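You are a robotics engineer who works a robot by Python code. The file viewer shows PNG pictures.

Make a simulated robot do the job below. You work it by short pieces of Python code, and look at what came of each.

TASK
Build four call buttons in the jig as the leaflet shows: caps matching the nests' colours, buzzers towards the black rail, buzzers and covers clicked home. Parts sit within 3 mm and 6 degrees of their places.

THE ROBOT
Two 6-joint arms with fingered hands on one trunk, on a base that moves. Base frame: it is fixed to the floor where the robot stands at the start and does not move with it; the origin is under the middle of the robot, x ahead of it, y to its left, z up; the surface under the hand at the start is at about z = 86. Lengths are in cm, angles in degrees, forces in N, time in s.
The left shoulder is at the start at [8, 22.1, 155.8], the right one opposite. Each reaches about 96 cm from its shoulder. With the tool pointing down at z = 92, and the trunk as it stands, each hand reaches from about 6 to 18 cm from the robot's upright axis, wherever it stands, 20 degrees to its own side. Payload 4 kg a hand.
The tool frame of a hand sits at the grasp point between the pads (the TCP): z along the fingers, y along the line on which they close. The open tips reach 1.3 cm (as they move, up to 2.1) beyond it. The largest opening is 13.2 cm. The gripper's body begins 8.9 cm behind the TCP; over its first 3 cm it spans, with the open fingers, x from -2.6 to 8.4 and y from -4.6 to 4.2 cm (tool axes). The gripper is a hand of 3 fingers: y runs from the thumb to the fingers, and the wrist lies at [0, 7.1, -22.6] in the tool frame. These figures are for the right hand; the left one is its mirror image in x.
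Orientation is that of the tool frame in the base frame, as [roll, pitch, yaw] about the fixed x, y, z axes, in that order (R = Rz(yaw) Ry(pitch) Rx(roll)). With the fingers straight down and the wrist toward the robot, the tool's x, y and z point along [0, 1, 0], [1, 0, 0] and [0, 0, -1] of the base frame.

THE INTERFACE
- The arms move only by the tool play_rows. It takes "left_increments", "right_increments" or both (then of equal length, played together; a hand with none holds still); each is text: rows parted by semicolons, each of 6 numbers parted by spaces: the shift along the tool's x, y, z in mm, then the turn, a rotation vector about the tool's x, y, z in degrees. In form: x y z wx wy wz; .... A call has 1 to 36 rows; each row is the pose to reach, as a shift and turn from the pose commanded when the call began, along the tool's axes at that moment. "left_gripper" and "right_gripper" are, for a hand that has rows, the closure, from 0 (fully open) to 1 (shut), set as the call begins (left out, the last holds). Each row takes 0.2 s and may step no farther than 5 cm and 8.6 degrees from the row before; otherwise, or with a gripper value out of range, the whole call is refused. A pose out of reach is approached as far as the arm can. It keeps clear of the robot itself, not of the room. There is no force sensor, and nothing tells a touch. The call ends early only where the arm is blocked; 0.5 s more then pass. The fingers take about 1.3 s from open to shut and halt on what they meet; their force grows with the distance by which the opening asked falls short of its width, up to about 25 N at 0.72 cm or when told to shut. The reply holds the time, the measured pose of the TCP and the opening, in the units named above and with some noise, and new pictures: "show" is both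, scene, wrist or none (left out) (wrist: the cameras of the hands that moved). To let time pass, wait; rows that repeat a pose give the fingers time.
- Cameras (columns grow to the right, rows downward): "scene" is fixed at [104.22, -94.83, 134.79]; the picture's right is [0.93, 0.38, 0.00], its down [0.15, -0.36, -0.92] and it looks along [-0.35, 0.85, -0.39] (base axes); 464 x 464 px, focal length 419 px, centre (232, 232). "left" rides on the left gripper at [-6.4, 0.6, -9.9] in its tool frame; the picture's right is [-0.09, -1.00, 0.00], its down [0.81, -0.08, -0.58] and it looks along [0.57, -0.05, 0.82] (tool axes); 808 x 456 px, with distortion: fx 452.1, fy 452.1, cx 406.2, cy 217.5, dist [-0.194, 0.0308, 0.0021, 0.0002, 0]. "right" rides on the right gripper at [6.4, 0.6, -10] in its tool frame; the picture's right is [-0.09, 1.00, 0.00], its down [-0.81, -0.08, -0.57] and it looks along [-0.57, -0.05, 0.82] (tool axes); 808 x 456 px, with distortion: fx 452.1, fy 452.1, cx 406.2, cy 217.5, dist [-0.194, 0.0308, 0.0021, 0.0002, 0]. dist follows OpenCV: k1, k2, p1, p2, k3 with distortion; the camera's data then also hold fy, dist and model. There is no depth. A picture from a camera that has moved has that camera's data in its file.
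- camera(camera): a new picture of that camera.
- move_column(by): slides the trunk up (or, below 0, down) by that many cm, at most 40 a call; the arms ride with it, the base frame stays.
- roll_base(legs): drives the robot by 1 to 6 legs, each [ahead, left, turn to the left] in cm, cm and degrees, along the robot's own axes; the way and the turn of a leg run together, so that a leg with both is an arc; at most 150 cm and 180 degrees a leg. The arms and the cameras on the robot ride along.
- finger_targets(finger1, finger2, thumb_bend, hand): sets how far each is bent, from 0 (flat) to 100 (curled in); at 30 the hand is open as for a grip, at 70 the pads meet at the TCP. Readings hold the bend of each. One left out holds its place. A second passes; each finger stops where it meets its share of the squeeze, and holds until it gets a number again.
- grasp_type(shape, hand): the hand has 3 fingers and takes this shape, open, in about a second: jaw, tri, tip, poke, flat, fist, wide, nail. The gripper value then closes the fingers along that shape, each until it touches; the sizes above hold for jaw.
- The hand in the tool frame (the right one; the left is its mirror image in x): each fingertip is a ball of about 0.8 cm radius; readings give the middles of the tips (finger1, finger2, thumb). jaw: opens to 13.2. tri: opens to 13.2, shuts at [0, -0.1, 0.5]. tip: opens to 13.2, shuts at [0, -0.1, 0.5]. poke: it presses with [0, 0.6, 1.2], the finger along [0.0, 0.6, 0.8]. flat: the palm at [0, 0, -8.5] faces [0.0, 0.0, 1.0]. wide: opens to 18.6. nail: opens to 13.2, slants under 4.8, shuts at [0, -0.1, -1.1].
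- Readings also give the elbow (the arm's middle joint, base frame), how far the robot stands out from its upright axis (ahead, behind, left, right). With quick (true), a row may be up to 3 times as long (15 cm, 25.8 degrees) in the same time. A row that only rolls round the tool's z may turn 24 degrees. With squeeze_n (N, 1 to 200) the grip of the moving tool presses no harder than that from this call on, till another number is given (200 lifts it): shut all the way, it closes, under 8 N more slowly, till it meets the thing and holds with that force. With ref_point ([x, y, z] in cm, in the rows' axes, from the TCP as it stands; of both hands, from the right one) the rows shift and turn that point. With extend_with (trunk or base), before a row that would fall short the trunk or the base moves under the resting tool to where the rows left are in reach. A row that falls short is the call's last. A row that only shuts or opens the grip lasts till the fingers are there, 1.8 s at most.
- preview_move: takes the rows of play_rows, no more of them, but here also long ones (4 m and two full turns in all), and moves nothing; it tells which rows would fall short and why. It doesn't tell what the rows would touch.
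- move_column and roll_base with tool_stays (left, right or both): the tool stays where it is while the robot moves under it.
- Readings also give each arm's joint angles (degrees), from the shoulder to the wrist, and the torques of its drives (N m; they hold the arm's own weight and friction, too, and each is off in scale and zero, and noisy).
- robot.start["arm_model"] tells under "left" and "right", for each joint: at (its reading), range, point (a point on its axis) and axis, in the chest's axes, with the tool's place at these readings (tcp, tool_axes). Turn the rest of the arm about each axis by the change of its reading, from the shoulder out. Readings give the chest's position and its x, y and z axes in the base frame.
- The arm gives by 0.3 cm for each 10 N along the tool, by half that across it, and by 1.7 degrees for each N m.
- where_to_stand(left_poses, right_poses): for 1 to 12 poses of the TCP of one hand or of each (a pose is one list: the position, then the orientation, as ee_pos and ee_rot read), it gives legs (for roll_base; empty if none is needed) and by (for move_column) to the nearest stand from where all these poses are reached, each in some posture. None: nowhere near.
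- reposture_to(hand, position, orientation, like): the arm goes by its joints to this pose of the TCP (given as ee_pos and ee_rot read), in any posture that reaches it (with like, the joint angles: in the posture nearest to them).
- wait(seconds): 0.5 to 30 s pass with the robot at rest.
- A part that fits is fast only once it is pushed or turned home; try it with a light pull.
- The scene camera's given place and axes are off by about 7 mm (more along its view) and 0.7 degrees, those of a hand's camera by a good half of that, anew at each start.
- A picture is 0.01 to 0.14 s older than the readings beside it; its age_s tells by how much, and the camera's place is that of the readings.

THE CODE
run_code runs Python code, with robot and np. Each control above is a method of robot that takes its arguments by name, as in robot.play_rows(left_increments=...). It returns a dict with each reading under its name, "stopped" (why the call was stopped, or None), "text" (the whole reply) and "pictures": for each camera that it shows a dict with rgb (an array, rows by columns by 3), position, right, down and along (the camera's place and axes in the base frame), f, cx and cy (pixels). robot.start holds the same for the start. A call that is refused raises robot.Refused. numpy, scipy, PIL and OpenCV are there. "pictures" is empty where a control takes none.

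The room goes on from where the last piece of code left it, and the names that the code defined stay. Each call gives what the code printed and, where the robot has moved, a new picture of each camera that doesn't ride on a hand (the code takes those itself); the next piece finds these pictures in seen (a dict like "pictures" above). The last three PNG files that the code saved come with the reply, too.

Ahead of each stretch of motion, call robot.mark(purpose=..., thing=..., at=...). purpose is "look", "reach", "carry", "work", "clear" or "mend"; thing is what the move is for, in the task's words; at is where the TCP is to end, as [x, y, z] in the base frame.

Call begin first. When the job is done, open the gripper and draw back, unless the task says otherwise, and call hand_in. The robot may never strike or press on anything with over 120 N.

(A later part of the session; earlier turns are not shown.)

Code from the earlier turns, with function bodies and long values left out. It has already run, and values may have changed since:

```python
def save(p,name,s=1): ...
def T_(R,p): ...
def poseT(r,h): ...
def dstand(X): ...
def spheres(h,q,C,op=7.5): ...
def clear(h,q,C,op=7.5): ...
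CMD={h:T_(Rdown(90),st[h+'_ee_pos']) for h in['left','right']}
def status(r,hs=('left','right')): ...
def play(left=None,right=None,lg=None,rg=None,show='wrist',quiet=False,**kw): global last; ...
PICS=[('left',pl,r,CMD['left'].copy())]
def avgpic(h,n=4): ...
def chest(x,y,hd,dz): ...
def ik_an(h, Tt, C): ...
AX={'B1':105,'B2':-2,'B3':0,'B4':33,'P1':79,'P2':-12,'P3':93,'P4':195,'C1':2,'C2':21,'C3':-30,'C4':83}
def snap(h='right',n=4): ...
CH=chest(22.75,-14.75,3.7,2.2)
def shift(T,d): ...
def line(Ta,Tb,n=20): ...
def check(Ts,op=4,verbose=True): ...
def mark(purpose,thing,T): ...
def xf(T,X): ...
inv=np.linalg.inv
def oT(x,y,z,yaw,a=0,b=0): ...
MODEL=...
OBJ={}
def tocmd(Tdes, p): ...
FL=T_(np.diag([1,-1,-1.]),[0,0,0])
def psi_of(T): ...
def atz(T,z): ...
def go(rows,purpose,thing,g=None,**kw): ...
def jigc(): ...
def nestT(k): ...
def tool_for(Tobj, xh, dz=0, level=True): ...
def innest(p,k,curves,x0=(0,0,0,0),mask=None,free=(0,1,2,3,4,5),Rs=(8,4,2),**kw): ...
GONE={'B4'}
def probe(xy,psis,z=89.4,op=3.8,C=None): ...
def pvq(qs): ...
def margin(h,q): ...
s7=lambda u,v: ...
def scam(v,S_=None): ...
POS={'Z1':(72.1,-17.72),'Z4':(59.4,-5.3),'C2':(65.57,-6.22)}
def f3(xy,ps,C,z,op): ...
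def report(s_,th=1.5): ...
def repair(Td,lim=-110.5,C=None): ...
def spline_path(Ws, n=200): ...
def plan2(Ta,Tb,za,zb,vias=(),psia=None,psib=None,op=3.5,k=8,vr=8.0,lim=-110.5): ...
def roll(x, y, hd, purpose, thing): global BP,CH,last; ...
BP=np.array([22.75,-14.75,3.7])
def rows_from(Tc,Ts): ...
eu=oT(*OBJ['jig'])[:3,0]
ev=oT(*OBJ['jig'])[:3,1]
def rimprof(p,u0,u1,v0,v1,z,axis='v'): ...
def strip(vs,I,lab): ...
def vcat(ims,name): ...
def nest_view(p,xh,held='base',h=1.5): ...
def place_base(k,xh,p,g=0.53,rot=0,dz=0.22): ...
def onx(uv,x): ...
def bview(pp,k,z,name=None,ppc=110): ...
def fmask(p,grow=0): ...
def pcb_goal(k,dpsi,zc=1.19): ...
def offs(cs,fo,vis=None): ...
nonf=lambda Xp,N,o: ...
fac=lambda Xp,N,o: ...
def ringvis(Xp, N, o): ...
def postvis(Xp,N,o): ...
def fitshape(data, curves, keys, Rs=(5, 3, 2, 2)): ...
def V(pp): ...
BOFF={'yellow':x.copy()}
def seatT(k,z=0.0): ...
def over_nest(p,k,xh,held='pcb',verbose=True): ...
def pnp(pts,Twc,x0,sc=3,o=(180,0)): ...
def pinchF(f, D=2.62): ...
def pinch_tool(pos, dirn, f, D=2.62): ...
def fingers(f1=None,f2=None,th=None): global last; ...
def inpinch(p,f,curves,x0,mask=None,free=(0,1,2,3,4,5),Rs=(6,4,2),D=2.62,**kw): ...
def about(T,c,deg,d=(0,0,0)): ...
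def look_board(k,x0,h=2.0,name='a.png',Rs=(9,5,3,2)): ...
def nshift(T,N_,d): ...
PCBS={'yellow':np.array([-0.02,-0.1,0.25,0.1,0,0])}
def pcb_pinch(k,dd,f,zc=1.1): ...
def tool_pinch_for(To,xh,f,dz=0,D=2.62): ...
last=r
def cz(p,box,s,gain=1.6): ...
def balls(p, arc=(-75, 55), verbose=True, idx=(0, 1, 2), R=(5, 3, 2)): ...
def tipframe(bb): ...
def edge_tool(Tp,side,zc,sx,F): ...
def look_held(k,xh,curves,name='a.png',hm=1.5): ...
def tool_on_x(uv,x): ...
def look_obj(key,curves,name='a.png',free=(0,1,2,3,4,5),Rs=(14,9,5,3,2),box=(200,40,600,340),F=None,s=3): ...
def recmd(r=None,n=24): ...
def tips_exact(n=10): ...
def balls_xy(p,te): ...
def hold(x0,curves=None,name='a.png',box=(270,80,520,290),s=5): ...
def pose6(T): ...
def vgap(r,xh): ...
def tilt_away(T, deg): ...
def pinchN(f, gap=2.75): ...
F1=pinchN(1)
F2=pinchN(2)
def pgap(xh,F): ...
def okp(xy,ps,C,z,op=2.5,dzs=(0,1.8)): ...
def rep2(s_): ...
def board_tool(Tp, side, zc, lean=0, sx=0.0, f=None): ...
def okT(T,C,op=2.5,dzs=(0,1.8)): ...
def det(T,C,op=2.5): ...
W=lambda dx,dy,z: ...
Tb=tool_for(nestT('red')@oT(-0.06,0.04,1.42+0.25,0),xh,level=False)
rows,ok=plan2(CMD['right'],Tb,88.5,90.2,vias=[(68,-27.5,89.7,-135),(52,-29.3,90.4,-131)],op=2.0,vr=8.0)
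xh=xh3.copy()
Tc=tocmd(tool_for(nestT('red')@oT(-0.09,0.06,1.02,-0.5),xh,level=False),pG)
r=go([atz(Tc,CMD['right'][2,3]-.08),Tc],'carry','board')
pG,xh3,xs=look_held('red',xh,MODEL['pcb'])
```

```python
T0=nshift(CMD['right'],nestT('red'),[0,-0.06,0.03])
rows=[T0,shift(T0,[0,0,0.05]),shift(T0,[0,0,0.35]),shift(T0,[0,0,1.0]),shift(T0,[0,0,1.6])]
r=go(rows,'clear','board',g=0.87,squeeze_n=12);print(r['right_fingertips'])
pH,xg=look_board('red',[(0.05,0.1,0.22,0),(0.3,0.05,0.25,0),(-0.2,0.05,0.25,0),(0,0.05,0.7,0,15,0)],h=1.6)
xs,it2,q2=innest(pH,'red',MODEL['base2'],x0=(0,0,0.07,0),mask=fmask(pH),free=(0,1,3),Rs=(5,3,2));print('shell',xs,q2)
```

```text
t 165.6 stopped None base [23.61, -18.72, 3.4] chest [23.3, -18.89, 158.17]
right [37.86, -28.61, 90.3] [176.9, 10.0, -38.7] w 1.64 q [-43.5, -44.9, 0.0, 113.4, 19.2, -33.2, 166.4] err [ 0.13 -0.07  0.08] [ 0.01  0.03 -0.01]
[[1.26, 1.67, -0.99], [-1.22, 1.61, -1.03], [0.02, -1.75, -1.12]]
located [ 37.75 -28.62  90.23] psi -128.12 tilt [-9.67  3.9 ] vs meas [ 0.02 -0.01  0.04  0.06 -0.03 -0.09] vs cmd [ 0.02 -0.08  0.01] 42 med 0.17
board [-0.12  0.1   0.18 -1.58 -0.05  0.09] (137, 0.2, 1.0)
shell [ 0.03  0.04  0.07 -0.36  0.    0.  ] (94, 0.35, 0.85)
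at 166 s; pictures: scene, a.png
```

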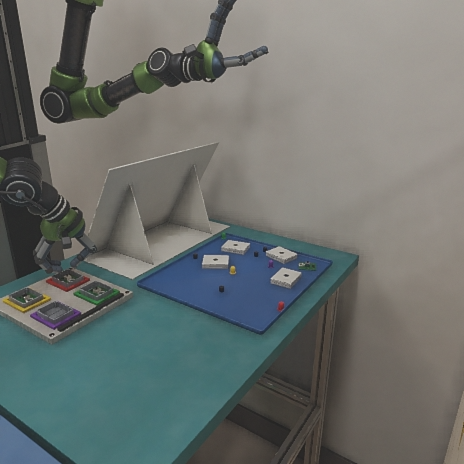

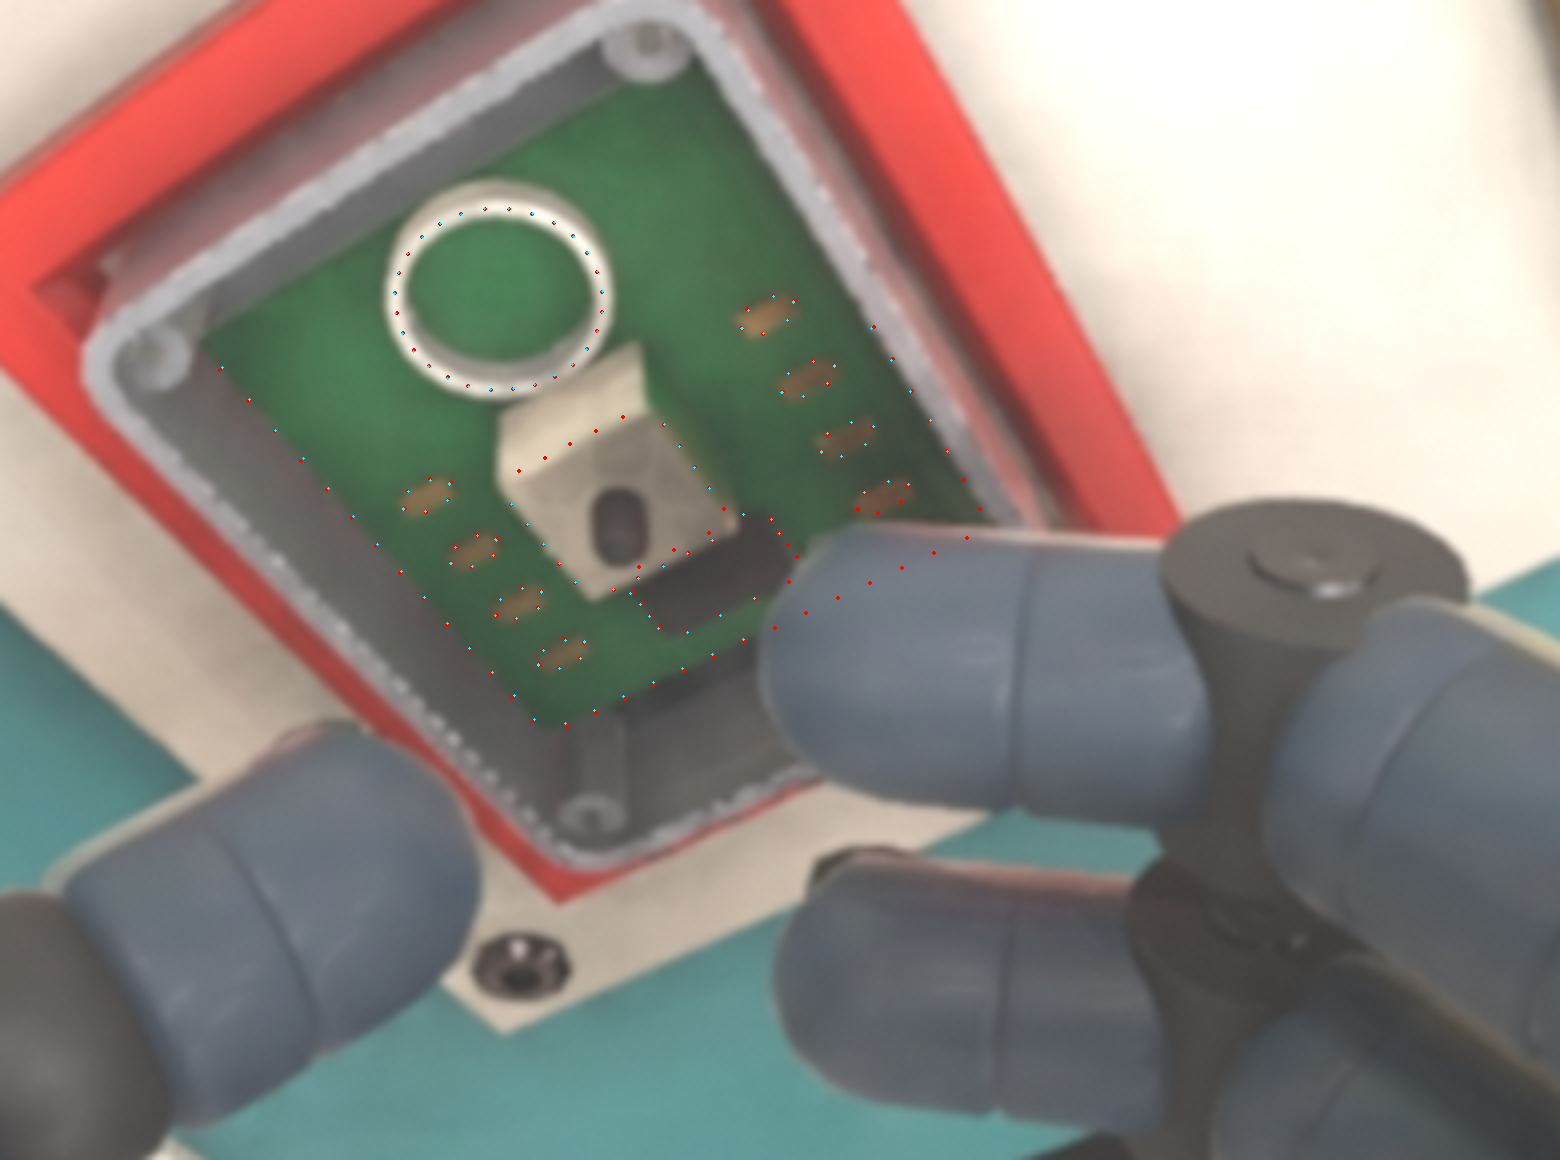

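```python
PCBS['red']=xg.copy();BOFF['red']=xs.copy();BOFF['green']=np.array([0.02,0.05,0.07,0,0,0])
def needs(x,y,hd,verbose=False):
    C=chest(x,y,hd,2.2);o={}
    for k in['Z1','Z2','Z3','Z4','red','yel','pur','grn']:o[k]=max(okp(POS[k],a,C,88) for a in(-110,-100,-90,-76,-50))
    for k in['C1','C2','C3','C4']:o[k]=max(okp(POS[k],AX[k]+d,C,87.9,4) for d in(-90,90,0,180))
    for k,a,c in(('green',(-76,),(-102,)),('red',(-76,),(-102,)),('purple',(104,52),(78,)),('yellow',(104,52),(78,))):
        o['Z'+k]=max(okp(xf(nestT(k),[1.49,0,0])[0],b,C,89.8,dzs=(0,1)) for b in a);o['C'+k]=max(okp(nestT(k)[:2,3],b,C,90,4,dzs=(0,2)) for b in c)
    best=(-99,)
    for dz in(-8,-10.5):
        C=chest(x,y,hd,dz)
        for ln in(11,15):
            v=min(okT(board_tool(oT(*OBJ['P4']),1,1.05,ln),C,dzs=(0,)),okT(board_tool(nestT('purple'),1,2.0,ln),C,dzs=(0,1.3)))
            best=max(best,(round(v,1),dz,ln))
    o['P4']=best[0];k=min(o,key=o.get)
    print((x,y,hd),round(x*eu[0]+y*eu[1],1),k,round(o[k],1),best,{k:round(v) for k,v in o.items() if v<4})
for x,y in((24,-19),(24.5,-17.5),(25.5,-19),(25,-20.5),(23,-17),(23,-19),(26,-18)):
    for hd in(9,12,15,18):needs(x,y,hd)
```

```text
(24, -19, 9) 27.4 C3 -99 (np.float64(3.7), -10.5, 15) {'Z4': 2, 'grn': 3, 'C3': -99, 'Cyellow': 2, 'P4': 4}
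(24, -19, 12) 27.4 C3 -99 (np.float64(8.3), -10.5, 15) {'Z4': 3, 'grn': 3, 'C3': -99, 'Zgreen': 3, 'Cred': -8, 'Cyellow': 2}
(24, -19, 15) 27.4 Zgreen -2.2 (np.float64(10.8), -10.5, 15) {'Z4': 3, 'grn': 2, 'Zgreen': -2, 'Cgreen': -1, 'Cyellow': 4}
(24, -19, 18) 27.4 Cred -15.4 (np.float64(8.4), -10.5, 11) {'Z4': 3, 'grn': 2, 'Zgreen': -9, 'Cgreen': -9, 'Cred': -15}
(24.5, -17.5, 9) 27.6 C3 -99 (np.float64(8.3), -10.5, 15) {'Z4': 2, 'grn': 2, 'C3': -99, 'Zgreen': 3, 'Cgreen': 4, 'Cyellow': 3}
(24.5, -17.5, 12) 27.6 Cgreen -3.0 (np.float64(9.6), -10.5, 15) {'Z4': 2, 'grn': 2, 'C1': 4, 'Zgreen': -2, 'Cgreen': -3}
(24.5, -17.5, 15) 27.6 Cred -31.1 (np.float64(6.5), -8, 11) {'Z4': 2, 'grn': 2, 'C1': 4, 'Zgreen': -9, 'Cgreen': -11, 'Zred': 4, 'Cred': -31}
(24.5, -17.5, 18) 27.6 Cred -62.3 (np.float64(-0.3), -8, 11) {'Z4': 3, 'grn': 2, 'Zgreen': -15, 'Cgreen': -20, 'Zred': -13, 'Cred': -62, 'P4': 0}
(25.5, -19, 9) 28.9 C3 -99 (np.float64(7.8), -10.5, 15) {'Z4': 3, 'grn': 3, 'C3': -99, 'Cyellow': 2}
(25.5, -19, 12) 28.9 grn 2.7 (np.float64(9.7), -10.5, 15) {'Z4': 4, 'grn': 3, 'Zgreen': 4, 'Cyellow': 4}
(25.5, -19, 15) 28.9 Cred -14.3 (np.float64(10.3), -8, 15) {'grn': 2, 'Zgreen': -2, 'Cgreen': -1, 'Cred': -14}
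(25.5, -19, 18) 28.9 Cred -33.2 (np.float64(10.0), -8, 11) {'grn': 2, 'Zgreen': -9, 'Cgreen': -10, 'Cred': -33}
(25, -20.5, 9) 28.7 Z3 -99 (np.float64(3.7), -10.5, 15) {'Z3': -99, 'Z4': 4, 'grn': 4, 'C3': -99, 'Cred': 0, 'Zyellow': 3, 'Cyellow': 0, 'P4': 4}
(25, -20.5, 12) 28.7 C3 -99 (np.float64(5.6), -10.5, 15) {'grn': 4, 'C3': -99, 'Zyellow': 3, 'Cyellow': 1}
(25, -20.5, 15) 28.7 Cyellow 3.2 (np.float64(7.9), -10.5, 11) {'grn': 4, 'Zyellow': 4, 'Cyellow': 3}
(25, -20.5, 18) 28.7 Cred -8.4 (np.float64(10.3), -8, 15) {'grn': 3, 'Zgreen': -2, 'Cgreen': 2, 'Cred': -8}
(23, -17, 9) 26.0 C3 -99 (np.float64(5.0), -10.5, 15) {'Z4': 1, 'grn': 2, 'C1': 4, 'C2': 4, 'C3': -99, 'Zgreen': 2, 'Cgreen': 2}
(23, -17, 12) 26.0 Cgreen -4.9 (np.float64(6.8), -10.5, 15) {'Z4': 1, 'grn': 2, 'C1': 3, 'C2': 4, 'C3': 3, 'Zgreen': -4, 'Cgreen': -5}
(23, -17, 15) 26.0 Cgreen -12.2 (np.float64(3.0), -10.5, 11) {'Z4': 1, 'grn': 2, 'C1': 3, 'C2': 4, 'Zgreen': -10, 'Cgreen': -12, 'Zred': -3, 'P4': 3}
(23, -17, 18) 26.0 Cred -38.2 (np.float64(-3.6), -8, 11) {'Z4': 1, 'grn': 2, 'C1': 3, 'C2': 4, 'Zgreen': -16, 'Cgreen': -21, 'Zred': -17, 'Cred': -38, 'Zpurple': 1, 'Cpurple': 2, 'P4': -4}
(23, -19, 9) 26.5 Z3 -99 (-99, -8, 15) {'Z3': -99, 'Z4': 2, 'grn': 4, 'C3': -99, 'C4': -99, 'Cyellow': 2, 'P4': -99}
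(23, -19, 12) 26.5 C3 -99 (np.float64(5.7), -10.5, 15) {'Z4': 2, 'grn': 3, 'C3': -99, 'Zgreen': 3, 'Cyellow': 2}
(23, -19, 15) 26.5 C3 -99 (np.float64(9.3), -10.5, 15) {'Z4': 2, 'grn': 2, 'C3': -99, 'Zgreen': -2, 'Cgreen': -1, 'Cred': -6, 'Cyellow': 3}
(23, -19, 18) 26.5 Cgreen -8.7 (np.float64(7.3), -10.5, 11) {'Z4': 2, 'grn': 2, 'Zgreen': -8, 'Cgreen': -9}
(26, -18, 9) 29.2 grn 2.5 (np.float64(10.5), -10.5, 15) {'Z4': 3, 'grn': 2, 'Cyellow': 3}
(26, -18, 12) 29.2 Cred -13.5 (np.float64(10.3), -10.5, 15) {'Z4': 3, 'grn': 2, 'Zgreen': -1, 'Cgreen': 0, 'Cred': -13}
(26, -18, 15) 29.2 Cred -37.2 (np.float64(9.5), -8, 11) {'Z4': 4, 'grn': 2, 'Zgreen': -7, 'Cgreen': -9, 'Cred': -37}
(26, -18, 18) 29.2 Cred -51.8 (np.float64(4.2), -8, 11) {'grn': 2, 'Zgreen': -15, 'Cgreen': -20, 'Zred': -1, 'Cred': -52, 'Cyellow': 0}
at 166 s; pictures: none, as the robot has not moved
```

```python
for s_ in[(24.2,-19.8,13.5),(24.2,-19.8,15),(24,-20.5,15),(24,-20.5,16.5),(24,-21,17),(24.3,-20.3,14.5)]:needs(*s_)
qL=np.array(last['left_joint angles'])
for s_ in[(*BP,2.2),(24.2,-20.3,15,2.2),(24.2,-20.3,15,-10.5)]:
    C=chest(*s_);s=spheres('left',qL,C,7.5);print(s_,'stand',(dstand(s[:,:3])-s[:,3]).min().round(1),'max v',(s[:,:3]@ev+s[:,3]).max().round(1),'min z',(s[:,2]-s[:,3]).min().round(1))
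```

```text
(24.2, -19.8, 13.5) 27.8 C3 -99 (np.float64(8.3), -10.5, 15) {'Z4': 3, 'grn': 3, 'C3': -99, 'Zgreen': 4, 'Cyellow': 2}
(24.2, -19.8, 15) 27.8 Zgreen 1.1 (np.float64(9.3), -10.5, 15) {'Z4': 4, 'grn': 3, 'Zgreen': 1, 'Cgreen': 4, 'Cyellow': 3}
(24, -20.5, 15) 27.8 C3 -99 (np.float64(7.4), -10.5, 15) {'Z4': 4, 'grn': 4, 'C3': -99, 'Zgreen': 4, 'Zyellow': 3, 'Cyellow': 2}
(24, -20.5, 16.5) 27.8 Zgreen 1.1 (np.float64(8.4), -10.5, 15) {'Z4': 4, 'grn': 3, 'Zgreen': 1, 'Zyellow': 4, 'Cyellow': 3}
(24, -21, 17) 27.9 Zgreen 2.3 (np.float64(7.4), -10.5, 15) {'grn': 4, 'C3': 4, 'Zgreen': 2, 'Zyellow': 4, 'Cyellow': 3}
(24.3, -20.3, 14.5) 28.0 C3 -99 (np.float64(7.6), -10.5, 15) {'Z4': 4, 'grn': 3, 'C3': -99, 'Zyellow': 4, 'Cyellow': 2}
(np.float64(22.995909915824928), np.float64(-19.018332389003113), np.float64(3.549738198352645), 2.2) stand 15.2 max v 21.4 min z 117.4
(24.2, -20.3, 15, 2.2) stand 16.5 max v 25.2 min z 117.4
(24.2, -20.3, 15, -10.5) stand 4.5 max v 25.2 min z 104.7
at 166 s; pictures: none, as the robot has not moved
```

```python
SB=(24.3,-20.2,14.7);DZ=-10.5;LN=12.5
CB=chest(*SB,DZ)
Tpre=board_tool(oT(*OBJ['P4']),1,4.2,LN)
print(det(Tpre,CB),det(board_tool(oT(*OBJ['P4']),1,1.0,LN),CB),[det(board_tool(nestT('purple'),1,z,LN),CB) for z in(2,3.5)])
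Tout=CH@inv(CB)@Tpre;print(Tout[:3,3],psi_of(Tout),CH[:3,3],ik_an('right',Tout,CH))
rows,ok=plan2(CMD['right'],Tout,90.6,0,vias=[(50,-27,93,-105),(70,-20,99,-80)],op=2.0,vr=8.0);print(ok)
print([round(ik_an('right',T,CH)[6]) for T in rows])
for t in np.linspace(0,1,5):
    C=chest(*(np.array(BP)*(1-t)+np.array(SB)*t),2.2);print(round(clear('right',ik_an('right',Tout,CH),C,2.5),1),end=' ')
```

```text
m 14 c 8.9 m 10 c10.5 ['m 13 c 8.1', 'm 11 c 8.1']
[ 90.26 -10.29 102.53] -60.81381002021049 [ 23.59 -18.98 158.1 ] [-19.29  41.04   0.    42.98  36.27 -80.37  74.04]
rows 17 joint margin 13.7 stand clear 2.4 max dq [10.  7.  0. 10.  9. 10. 18.] tilt 13 
 low z [ 89.2  89.7  90.3  91.1  92.   93.1  94.4  95.6  96.7  97.6  98.4  99.1  99.8 100.4 100.8 101.1 101.2] 
 q end [-19.  41.   0.  43.  36. -80.  74.]
True
[156, 138, 124, 116, 111, 108, 106, 104, 101, 99, 95, 92, 88, 83, 79, 75, 74]
17.6 17.6 17.6 17.7 17.8
at 166 s; pictures: none, as the robot has not moved
```

```python
r=go(rows,'reach','board',g=0.85)
r=roll(*SB,'reach','board');print(r['text'][-700:])
```

```text
t 170.1 stopped None base [23.61, -18.72, 3.4] chest [23.65, -18.74, 158.06]
right [90.23, -10.22, 102.46] [174.7, -10.9, 30.0] w 1.85 q [-19.2, 40.2, 0.0, 45.1, 36.1, -81.3, 75.0] err [-0.03  0.07 -0.07] [ 0.17 -0.35  0.23]
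base now [ 24.24 -20.5   14.44]
t 171.3 stopped None base [24.54, -20.2, 14.4] chest [24.82, -20.13, 158.17]
right [88.66, 0.83, 102.6] [174.6, -10.9, 40.8] w 1.85 q [-19.2, 40.1, 0.0, 45.2, 36.1, -81.4, 75.0] err [0.01 0.05 0.07] [ 0.06 -0.36  0.32]
 7.39, 0.26, 0.87, -0.01]
left_elbow: [12.09, -0.08, 123.54]
right_ee_pos: [88.66, 0.83, 102.6]
right_ee_rot: [174.6, -10.9, 40.8]
right_width: 1.85
right_shape: nail
right_bend: [70.0, 70.0, 49.0]
right_fingertips: [[1.19, 1.76, -0.97], [-1.17, 1.82, -0.99], [0.01, -1.86, -1.15]]
right_joint angles: [-19.2, 40.1, 0.0, 45.2, 36.1, -81.4, 75.0]
right_joint torques: [2.35, 27.87, 0.27, 5.41, 0.64, 0.4, -0.28]
right_elbow: [60.51, -24.43, 131.95]
trunk travel left (down, up): [-83.3, 0.7]
robot x, y, heading: [24.54, -20.2, 14.4]
stands out: [73.4, 29.0, 29.5, 31.2]
chest position: [24.82, -20.13, 158.17]
chest axes: [[0.9681, 0.2506, -0.0013], [-0.2506, 0.9681, -0.0003], [0.0012, 0.0007, 1.0]]
at 171 s; pictures: scene
```

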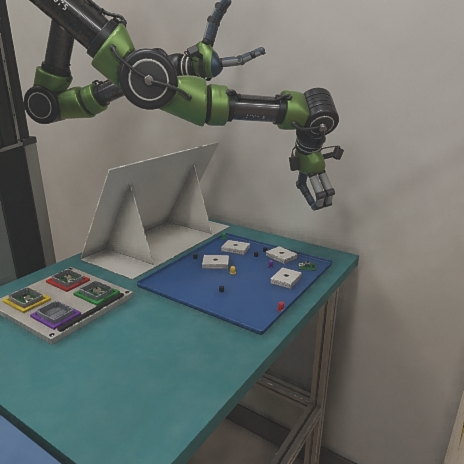

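```python
pHigh=snap(n=8);save(pHigh,'b.png',1.5)
def column(by,purpose,thing):
    global last,CH
    mark(purpose,thing,shift(CMD['right'],[0,0,by]));z0=np.mean([last[h+'_ee_pos'][2] for h in CMD])
    r=robot.move_column(by=float(by));last=r;dz=np.mean([r[h+'_ee_pos'][2] for h in CMD])-z0;print('trunk moved',round(dz,2))
    for h in CMD:CMD[h]=shift(CMD[h],[0,0,by])
    CH=shift(CH,[0,0,by]);status(r,['right']);return r
r=column(DZ-2.2,'reach','board')
p,x=look_obj('P4',MODEL['pcb'],F=F2,box=(100,0,700,400),s=2)
```

```text
trunk moved -12.59
t 173.6 stopped None base [24.54, -20.2, 14.4] chest [24.78, -20.2, 145.53]
right [88.95, 0.92, 89.88] [174.6, -10.9, 40.8] w 1.85 q [-19.2, 40.2, 0.0, 45.2, 36.1, -81.4, 75.0] err [0.3  0.14 0.05] [ 0.06 -0.36  0.32]
P4 [ 87.85   1.09  86.56 190.76  -0.03  -0.61] (133, 0.17, 0.97)
 tips in part [-0.13  0.69  4.31] y axis 93.68 tilt [-12.62  -0.74]
at 174 s; pictures: scene, b.png, a.png
```

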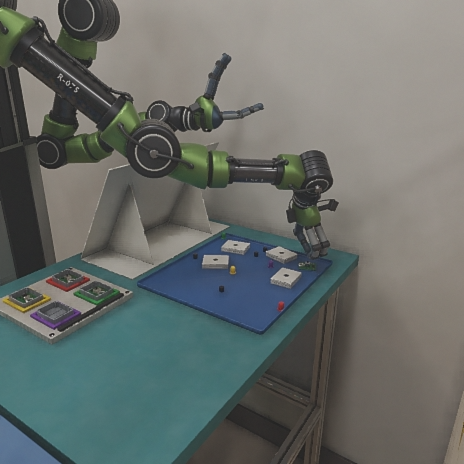

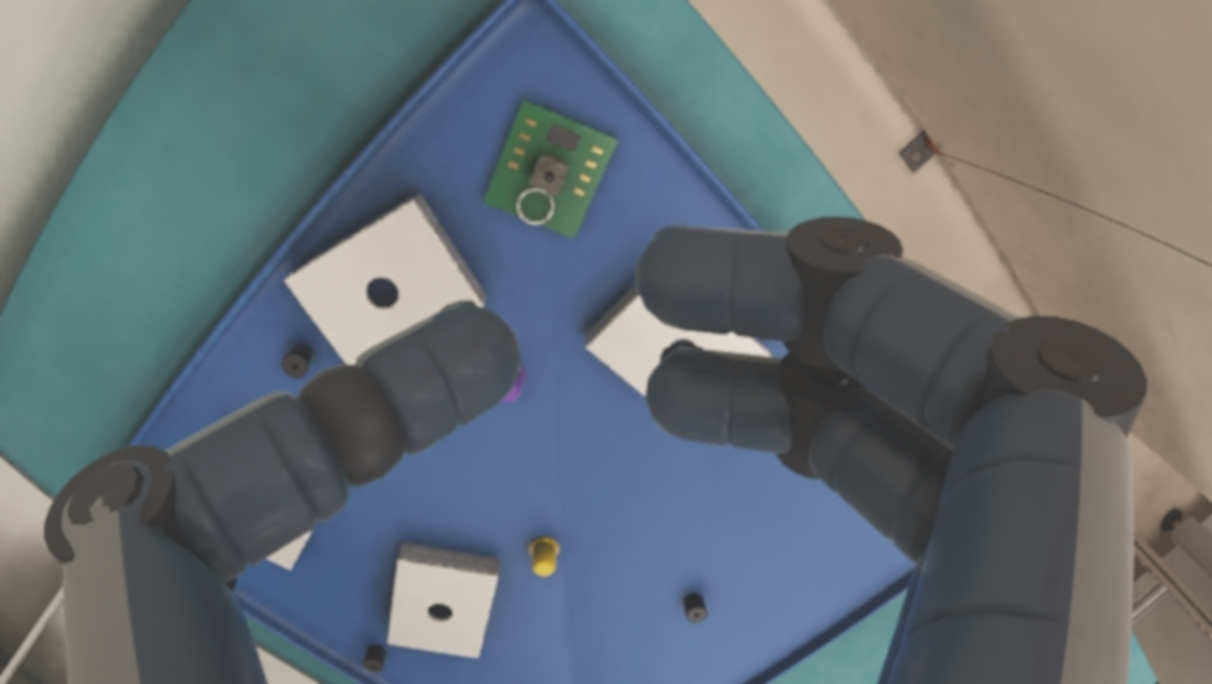

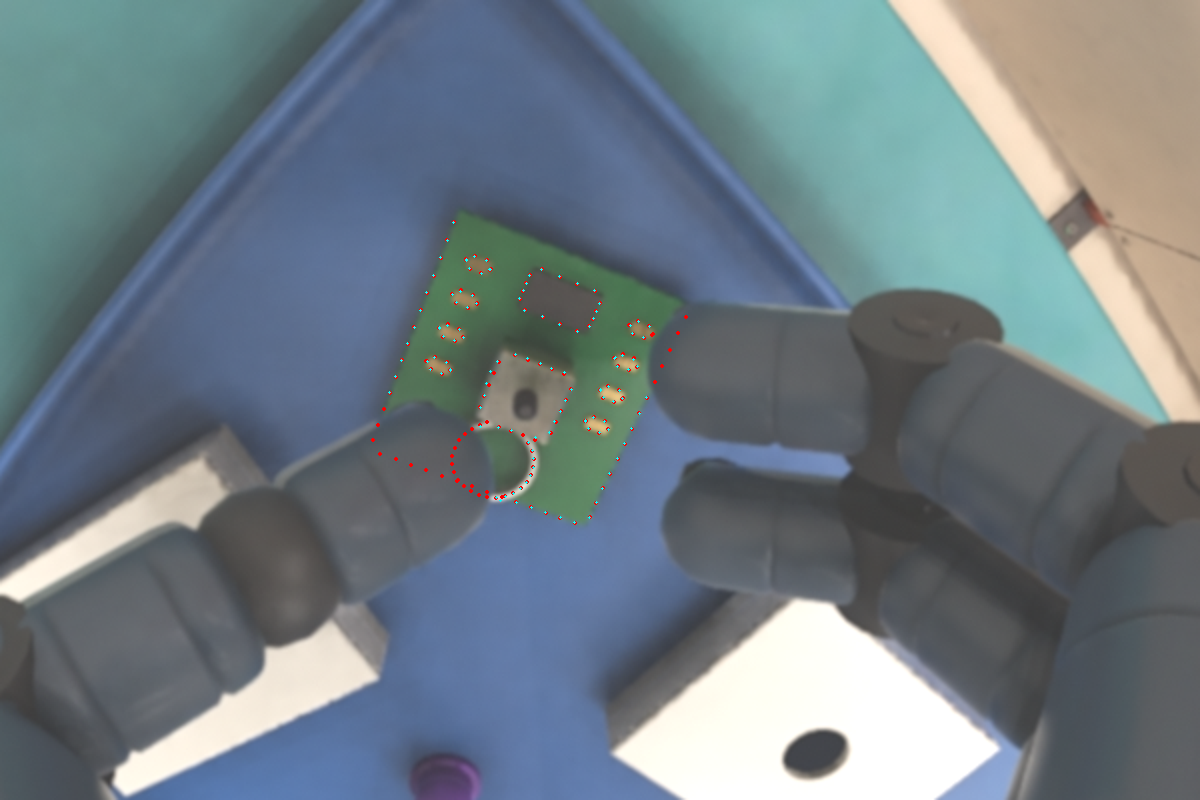

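```python
OBJ['P4']=x.copy();OBJ['P4'][4:]=0
Tc=tocmd(board_tool(oT(*OBJ['P4']),1,1.6,LN),p)
Ls=line(CMD['right'],Tc,101);rows=[T_(Ls[a][:3,:3],np.r_[Ls[a][:2,3],Ls[c][2,3]]) for a,c in((45,20),(90,55),(100,85),(100,100))];check(rows,2)
r=go(rows,'reach','board')
p,x=look_obj('P4',MODEL['pcb'],F=F2)
```

```text
rows 4 joint margin 11.4 stand clear 8.7 max dq [0. 1. 0. 3. 0. 3. 1.] tilt 13 
 low z [87.9 87.  86.2 85.7] 
 q end [-20.  42.   0.  36.  37. -73.  74.]
t 174.7 stopped None base [24.54, -20.2, 14.4] chest [24.81, -20.19, 145.52]
right [88.34, 1.65, 87.21] [174.4, -11.1, 37.5] w 1.85 q [-20.2, 41.4, 0.0, 38.3, 36.6, -74.1, 75.1] err [-0.04  0.27  0.08] [ 0.09 -0.45 -0.04]
P4 [ 87.76   1.08  86.65 190.91  -0.3    0.09] (101, 0.24, 0.96)
 tips in part [ 0.06 -0.13  1.53] y axis 90.10 tilt [-12.16   0.38]
at 175 s; pictures: scene, a.png
```

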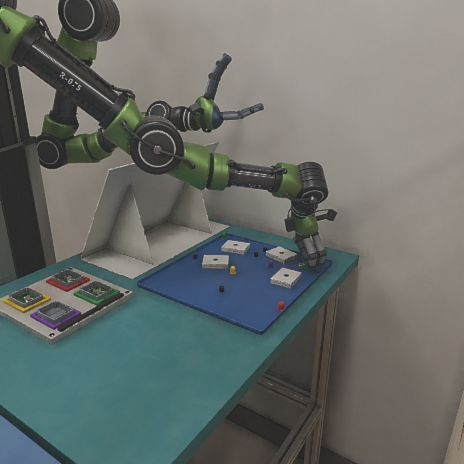

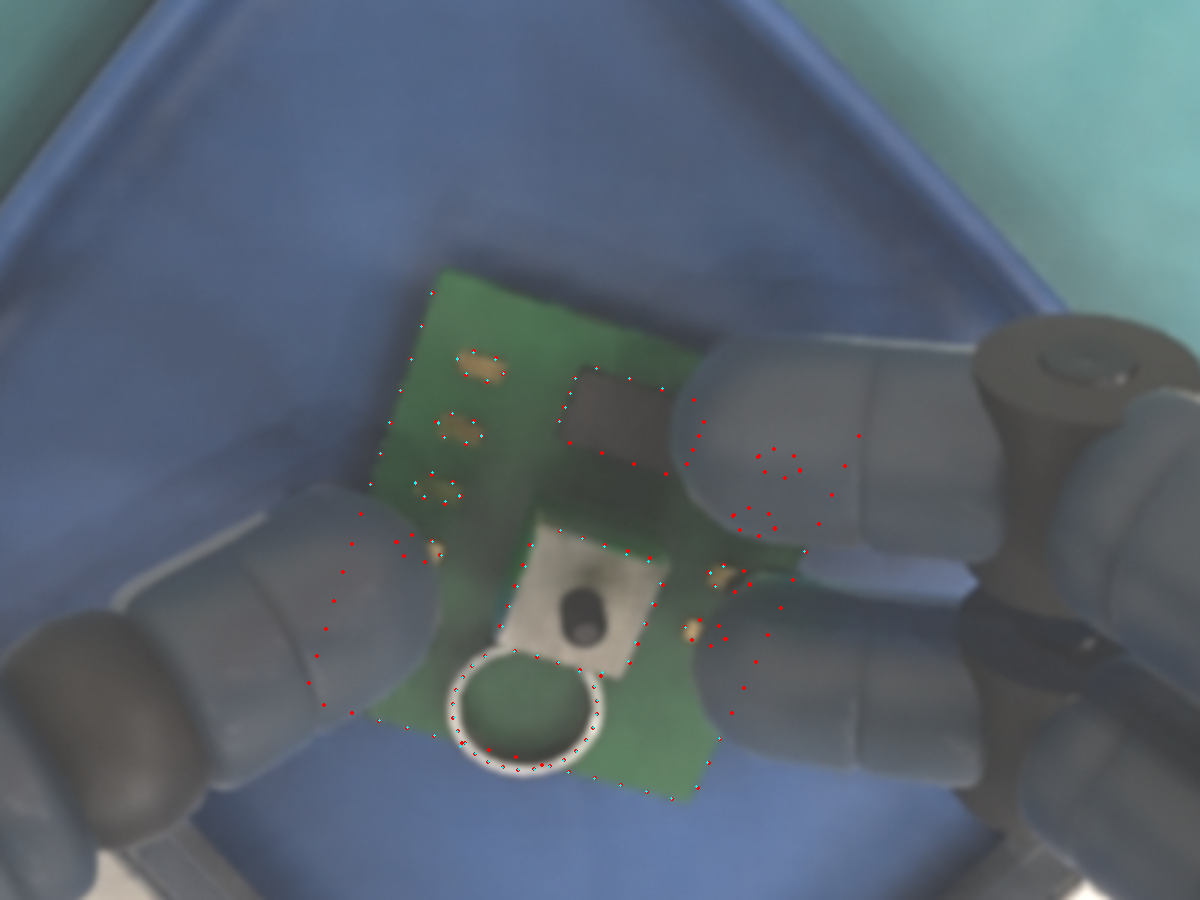

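```python
OBJ['P4']=x.copy();OBJ['P4'][4:]=0;B=oT(*OBJ['P4'])
Tc=tocmd(board_tool(B@T_(np.eye(3),[0,-0.03,0]),1,0.98,LN),p)
r=go(line(CMD['right'],Tc,3)[1:],'reach','board',g=0.886)
p,xh=hold(pose6(FL@inv(Tc)@B),box=(270,110,520,320));pgap(xh,F2)
```

```text
t 175.7 stopped None base [24.54, -20.2, 14.4] chest [24.78, -20.19, 145.52]
right [88.63, 1.47, 86.57] [174.3, -11.7, 37.0] w 1.35 q [-20.0, 41.8, 0.0, 36.6, 36.7, -72.4, 74.3] err [ 0.18  0.16 -0.02] [-0.12 -0.08  0.38]
in hand [ -0.99   0.55   0.03 153.9    0.36 -12.19] (51, 0.17, 1.0)
pinch in part [-0.3   0.31  1.18] axis 90.3 tilt [-12.1   -0.36]
at 176 s; pictures: scene, a.png
```

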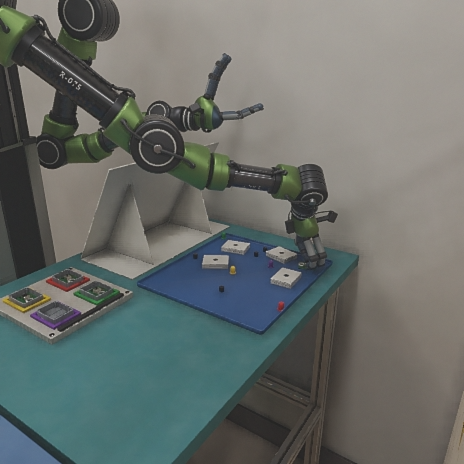

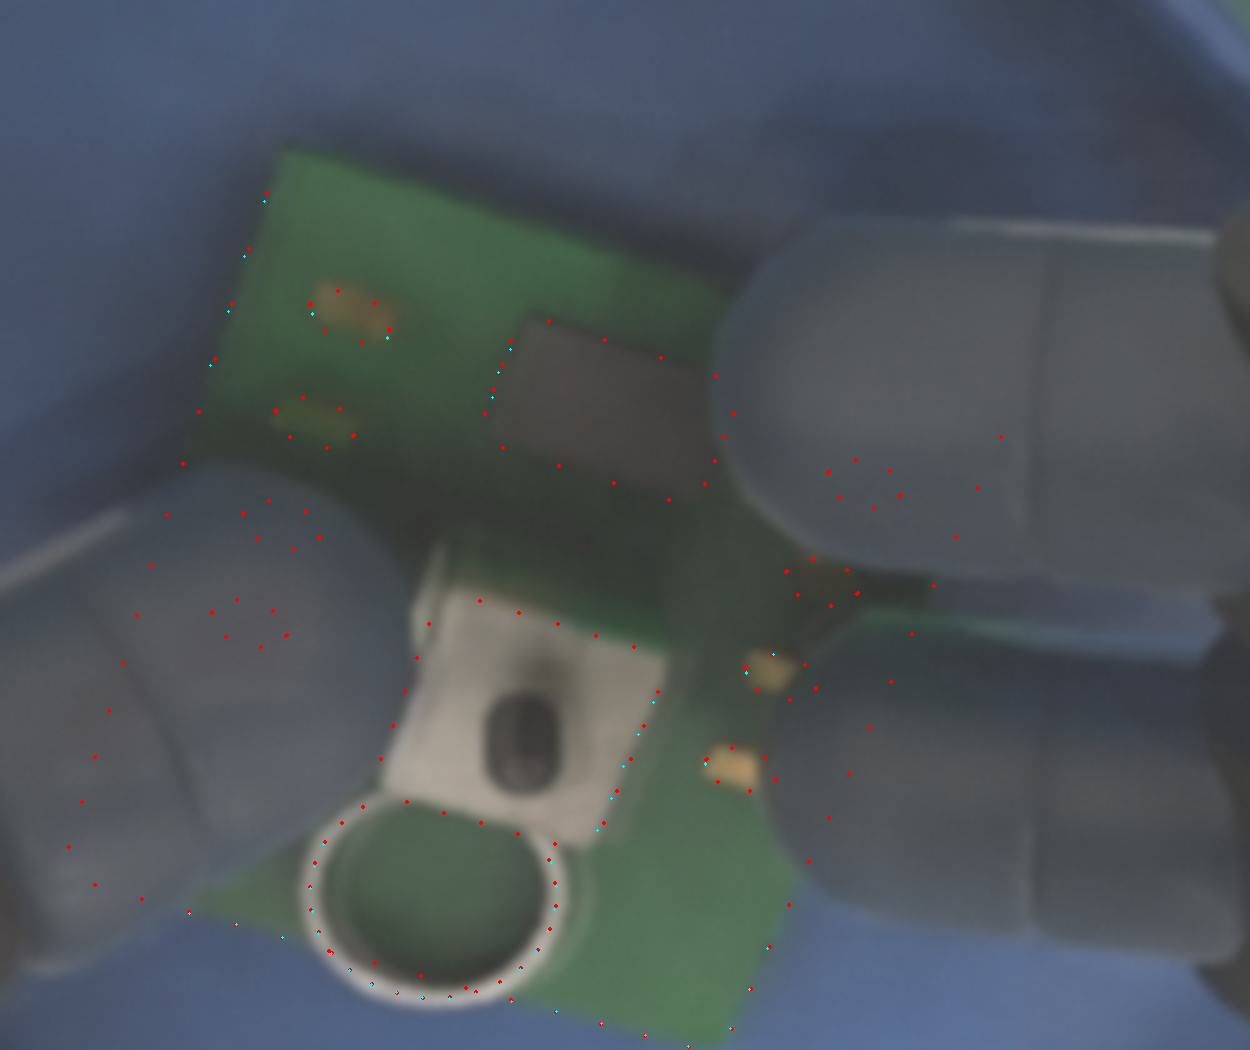

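```python
p,xh=hold(xh,box=(270,110,520,320));pgap(xh,F2);print(p['sd'],p.get('age_s'))
```

```text
in hand [ -0.98   0.55   0.04 153.71   0.35 -12.99] (69, 0.15, 0.94)
pinch in part [-0.27  0.31  1.17] axis 90.4 tilt [-12.88  -0.34]
7.718417 0.019
at 176 s; pictures: a.png
```

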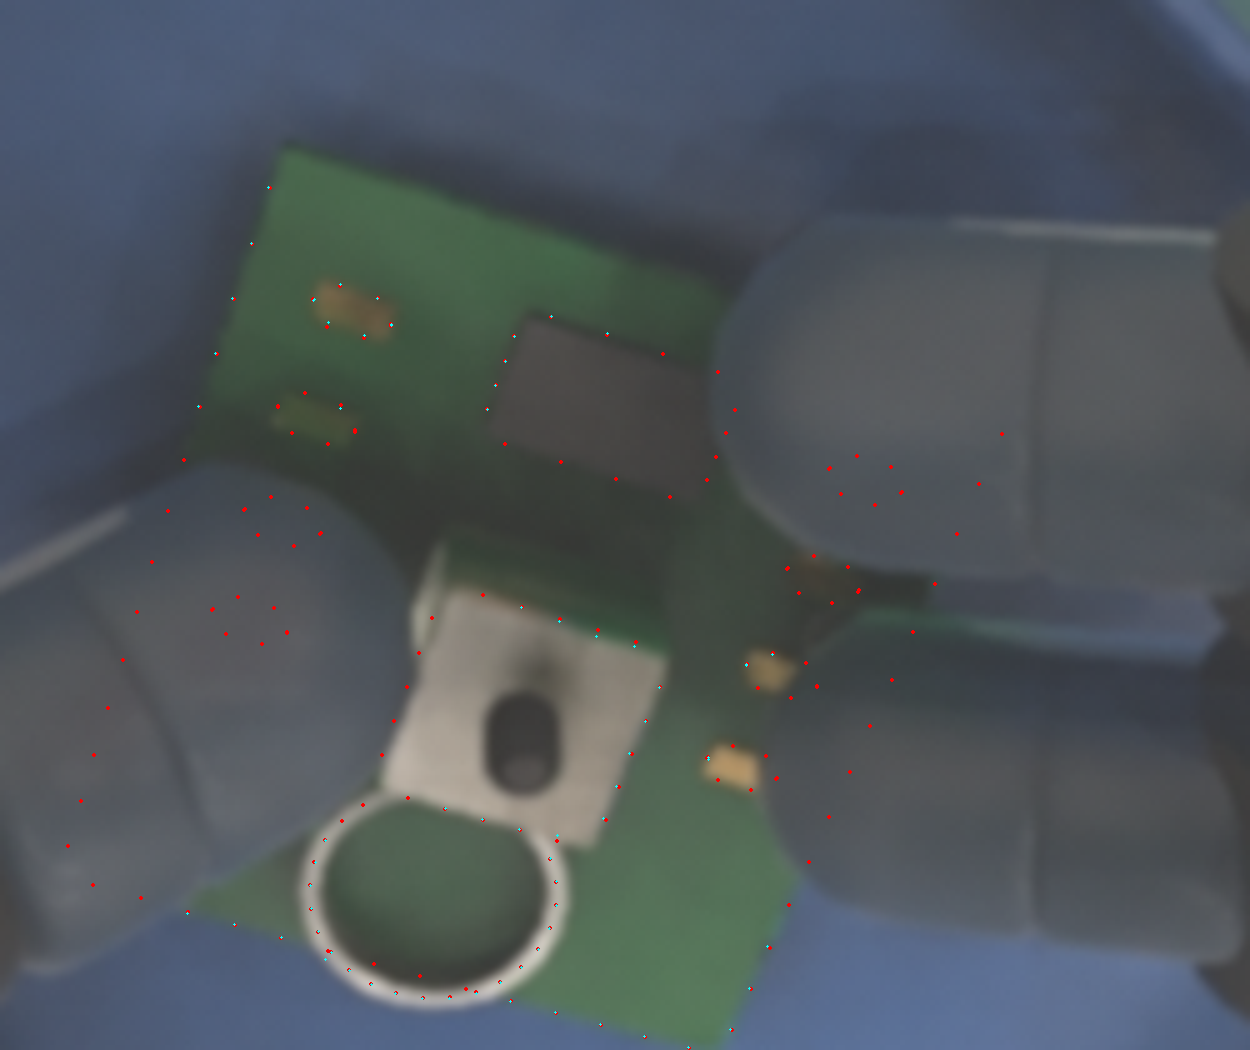

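```python
T0=shift(CMD['right'],[0,0,-0.1]);mark('reach','board',T0)
r=play(right=[T0]*4,rg=0.985,show=None,squeeze_n=2.5);print(r['right_fingertips'])
xh[:2]+=[0,-.35]
p,xh=hold(xh,box=(270,110,520,320));pgap(xh,F2);xh0=xh.copy()
```

```text
t 177.4 stopped None base [24.54, -20.2, 14.4] chest [24.74, -20.19, 145.52]
right [88.61, 1.53, 86.61] [174.4, -11.7, 37.0] w 0.57 q [-20.1, 41.7, 0.0, 36.8, 36.8, -72.5, 74.4] err [0.16 0.22 0.12] [-0.02 -0.08  0.38]
[[1.15, 0.72, -1.07], [-1.21, 1.16, -1.13], [-0.11, -1.25, -1.34]]
in hand [ -0.94   0.18   0.12 153.49  -0.2  -13.38] (60, 0.15, 0.87)
pinch in part [-0.09 -0.01  1.05] axis 90.6 tilt [-13.25   0.2 ]
at 177 s; pictures: scene, a.png
```

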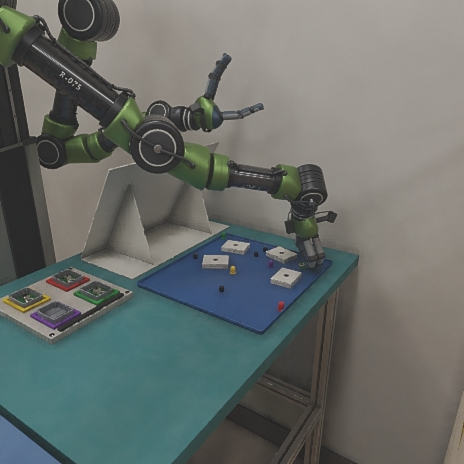

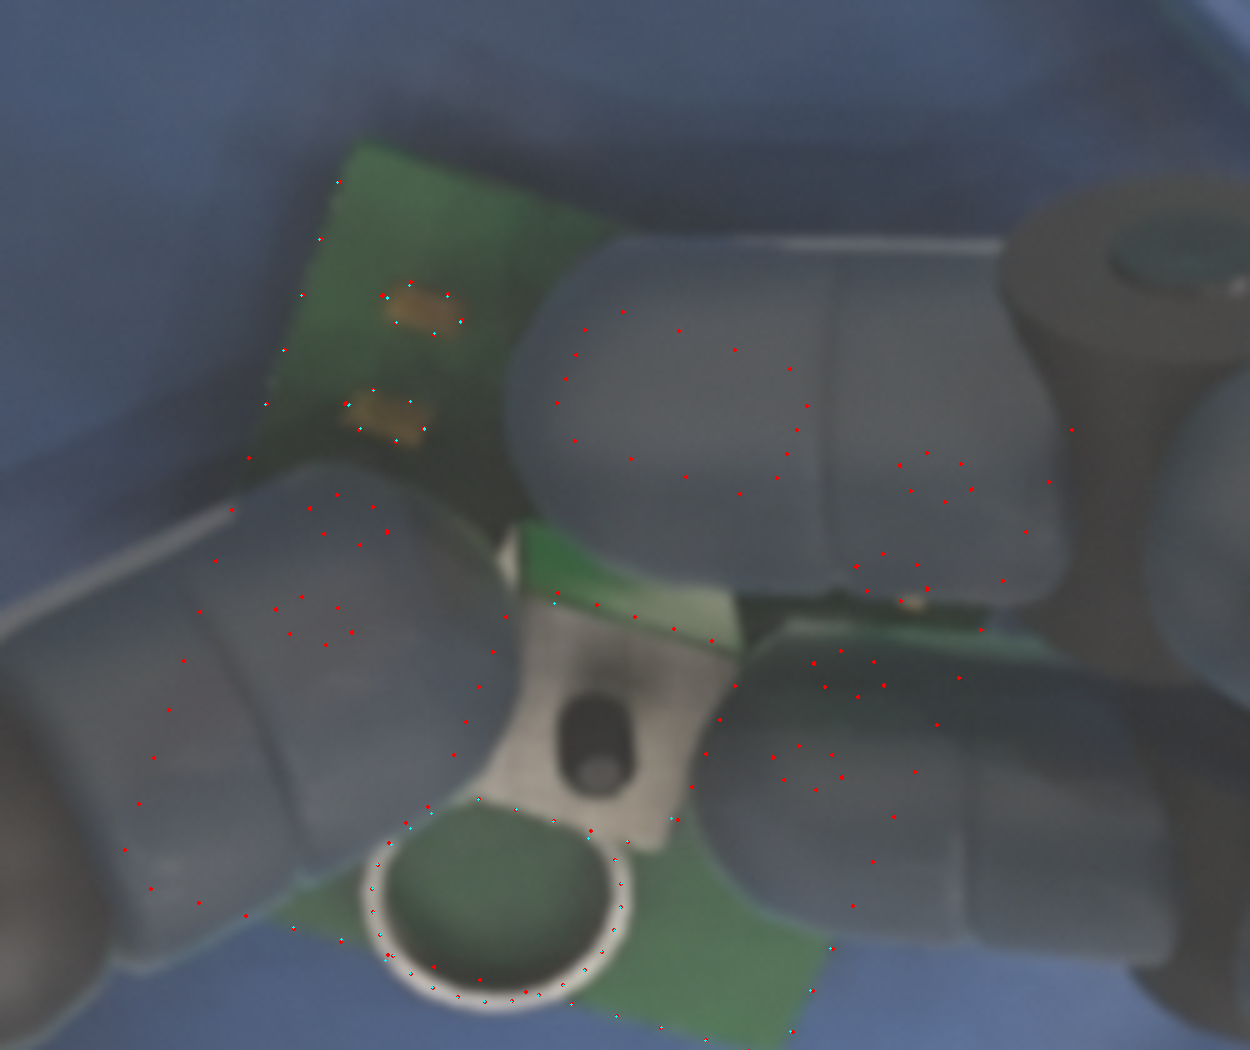

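```python
rows=[shift(T0,d) for d in([0,0,0.5],[-.05,-0.03,1.3],[-.2,-0.15,2.1])]
r=go(rows,'carry','board');print(r['right_fingertips'])
def snap(h='right',n=4):
    robot.camera(camera=h)
    p=avgpic(h,n);p['cmd']=CMD[h].copy();p['meas']=poseT(last,h);p['r']=last;PICS.append((h,p,last,CMD[h].copy()));p['id']=len(PICS)-1;return p
p,xh=hold(xh,box=(270,110,520,320));print(xh-xh0);pgap(xh,F2)
Tb=tool_for(nestT('purple')@oT(0.09,-0.04,1.42+0.3,0),xh,level=False);print(Tb[:3,3],psi_of(Tb))
for vias in([(78,-9,89.8,-10),(66,-24,90.2,55),(54,-38,90.3,92)],[(80,-6,89.8,0),(69,-21,90.2,62),(55,-37,90.3,95)],[(76,-12,89.8,-20),(66,-27,90.2,35),(54,-39,90.3,88)]):
    rows,ok=plan2(CMD['right'],Tb,89.2,90.0,vias=vias,psia=-54,psib=104,op=2.0,vr=8.4,lim=-110);print(ok)
```

```text
t 179.2 stopped None base [24.54, -20.2, 14.4] chest [24.78, -20.19, 145.52]
right [88.37, 1.42, 88.4] [174.3, -11.6, 37.0] w 0.45 q [-20.2, 39.3, 0.0, 44.3, 35.9, -76.6, 77.7] err [ 0.12  0.26 -0.19] [-0.12 -0.18  0.37]
[[1.19, 0.77, -1.04], [-1.24, 1.25, -1.0], [-0.04, -1.09, -1.26]]
in hand [ -0.83   0.13   0.16 153.43  -0.84 -10.81] (60, 0.3, 0.83)
[ 0.11 -0.04  0.05 -0.07 -0.64  2.57]
pinch in part [-0.03 -0.01  0.98] axis 90.6 tilt [-10.74   0.84]
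[ 45.32 -41.41  89.26] 104.03234082719815
rows 26 joint margin 4.8 stand clear 3.0 max dq [ 4.  8.  0. 12.  5.  8. 10.] tilt 35 
 low z [87.7 87.9 88.  88.1 88.2 88.2 88.1 88.  87.9 87.9 87.8 87.8 87.8 87.9 88.  88.1 88.3 88.4 88.6 88.8 88.9 88.9 88.9 88.7 88.5 87.9] 
 q end [  -7.  -44.    0.  134.  -34. -102.  -90.]
True
rows 27 joint margin 4.7 stand clear 2.1 max dq [ 3.  7.  0. 12.  5.  7.  9.] tilt 34 
 low z [87.7 87.9 88.  88.1 88.2 88.2 88.1 88.  87.9 87.8 87.8 87.8 87.8 87.9 88.  88.1 88.2 88.4 88.6 88.8 88.9 88.9 88.9 88.9 88.7 88.5 87.9] 
 q end [  -7.  -44.    0.  134.  -34. -102.  -90.]
True
rows 26 joint margin 4.9 stand clear 3.2 max dq [ 2.  9.  0. 13.  5.  9. 10.] tilt 34 
 low z [87.7 87.9 88.  88.2 88.3 88.3 88.2 88.1 88.  88.  87.9 87.9 87.9 88.  88.  88.1 88.3 88.5 88.6 88.8 88.9 89.  88.9 88.7 88.5 87.9] 
 q end [  -7.  -44.    0.  134.  -34. -102.  -90.]
True
at 179 s; pictures: scene, a.png
```

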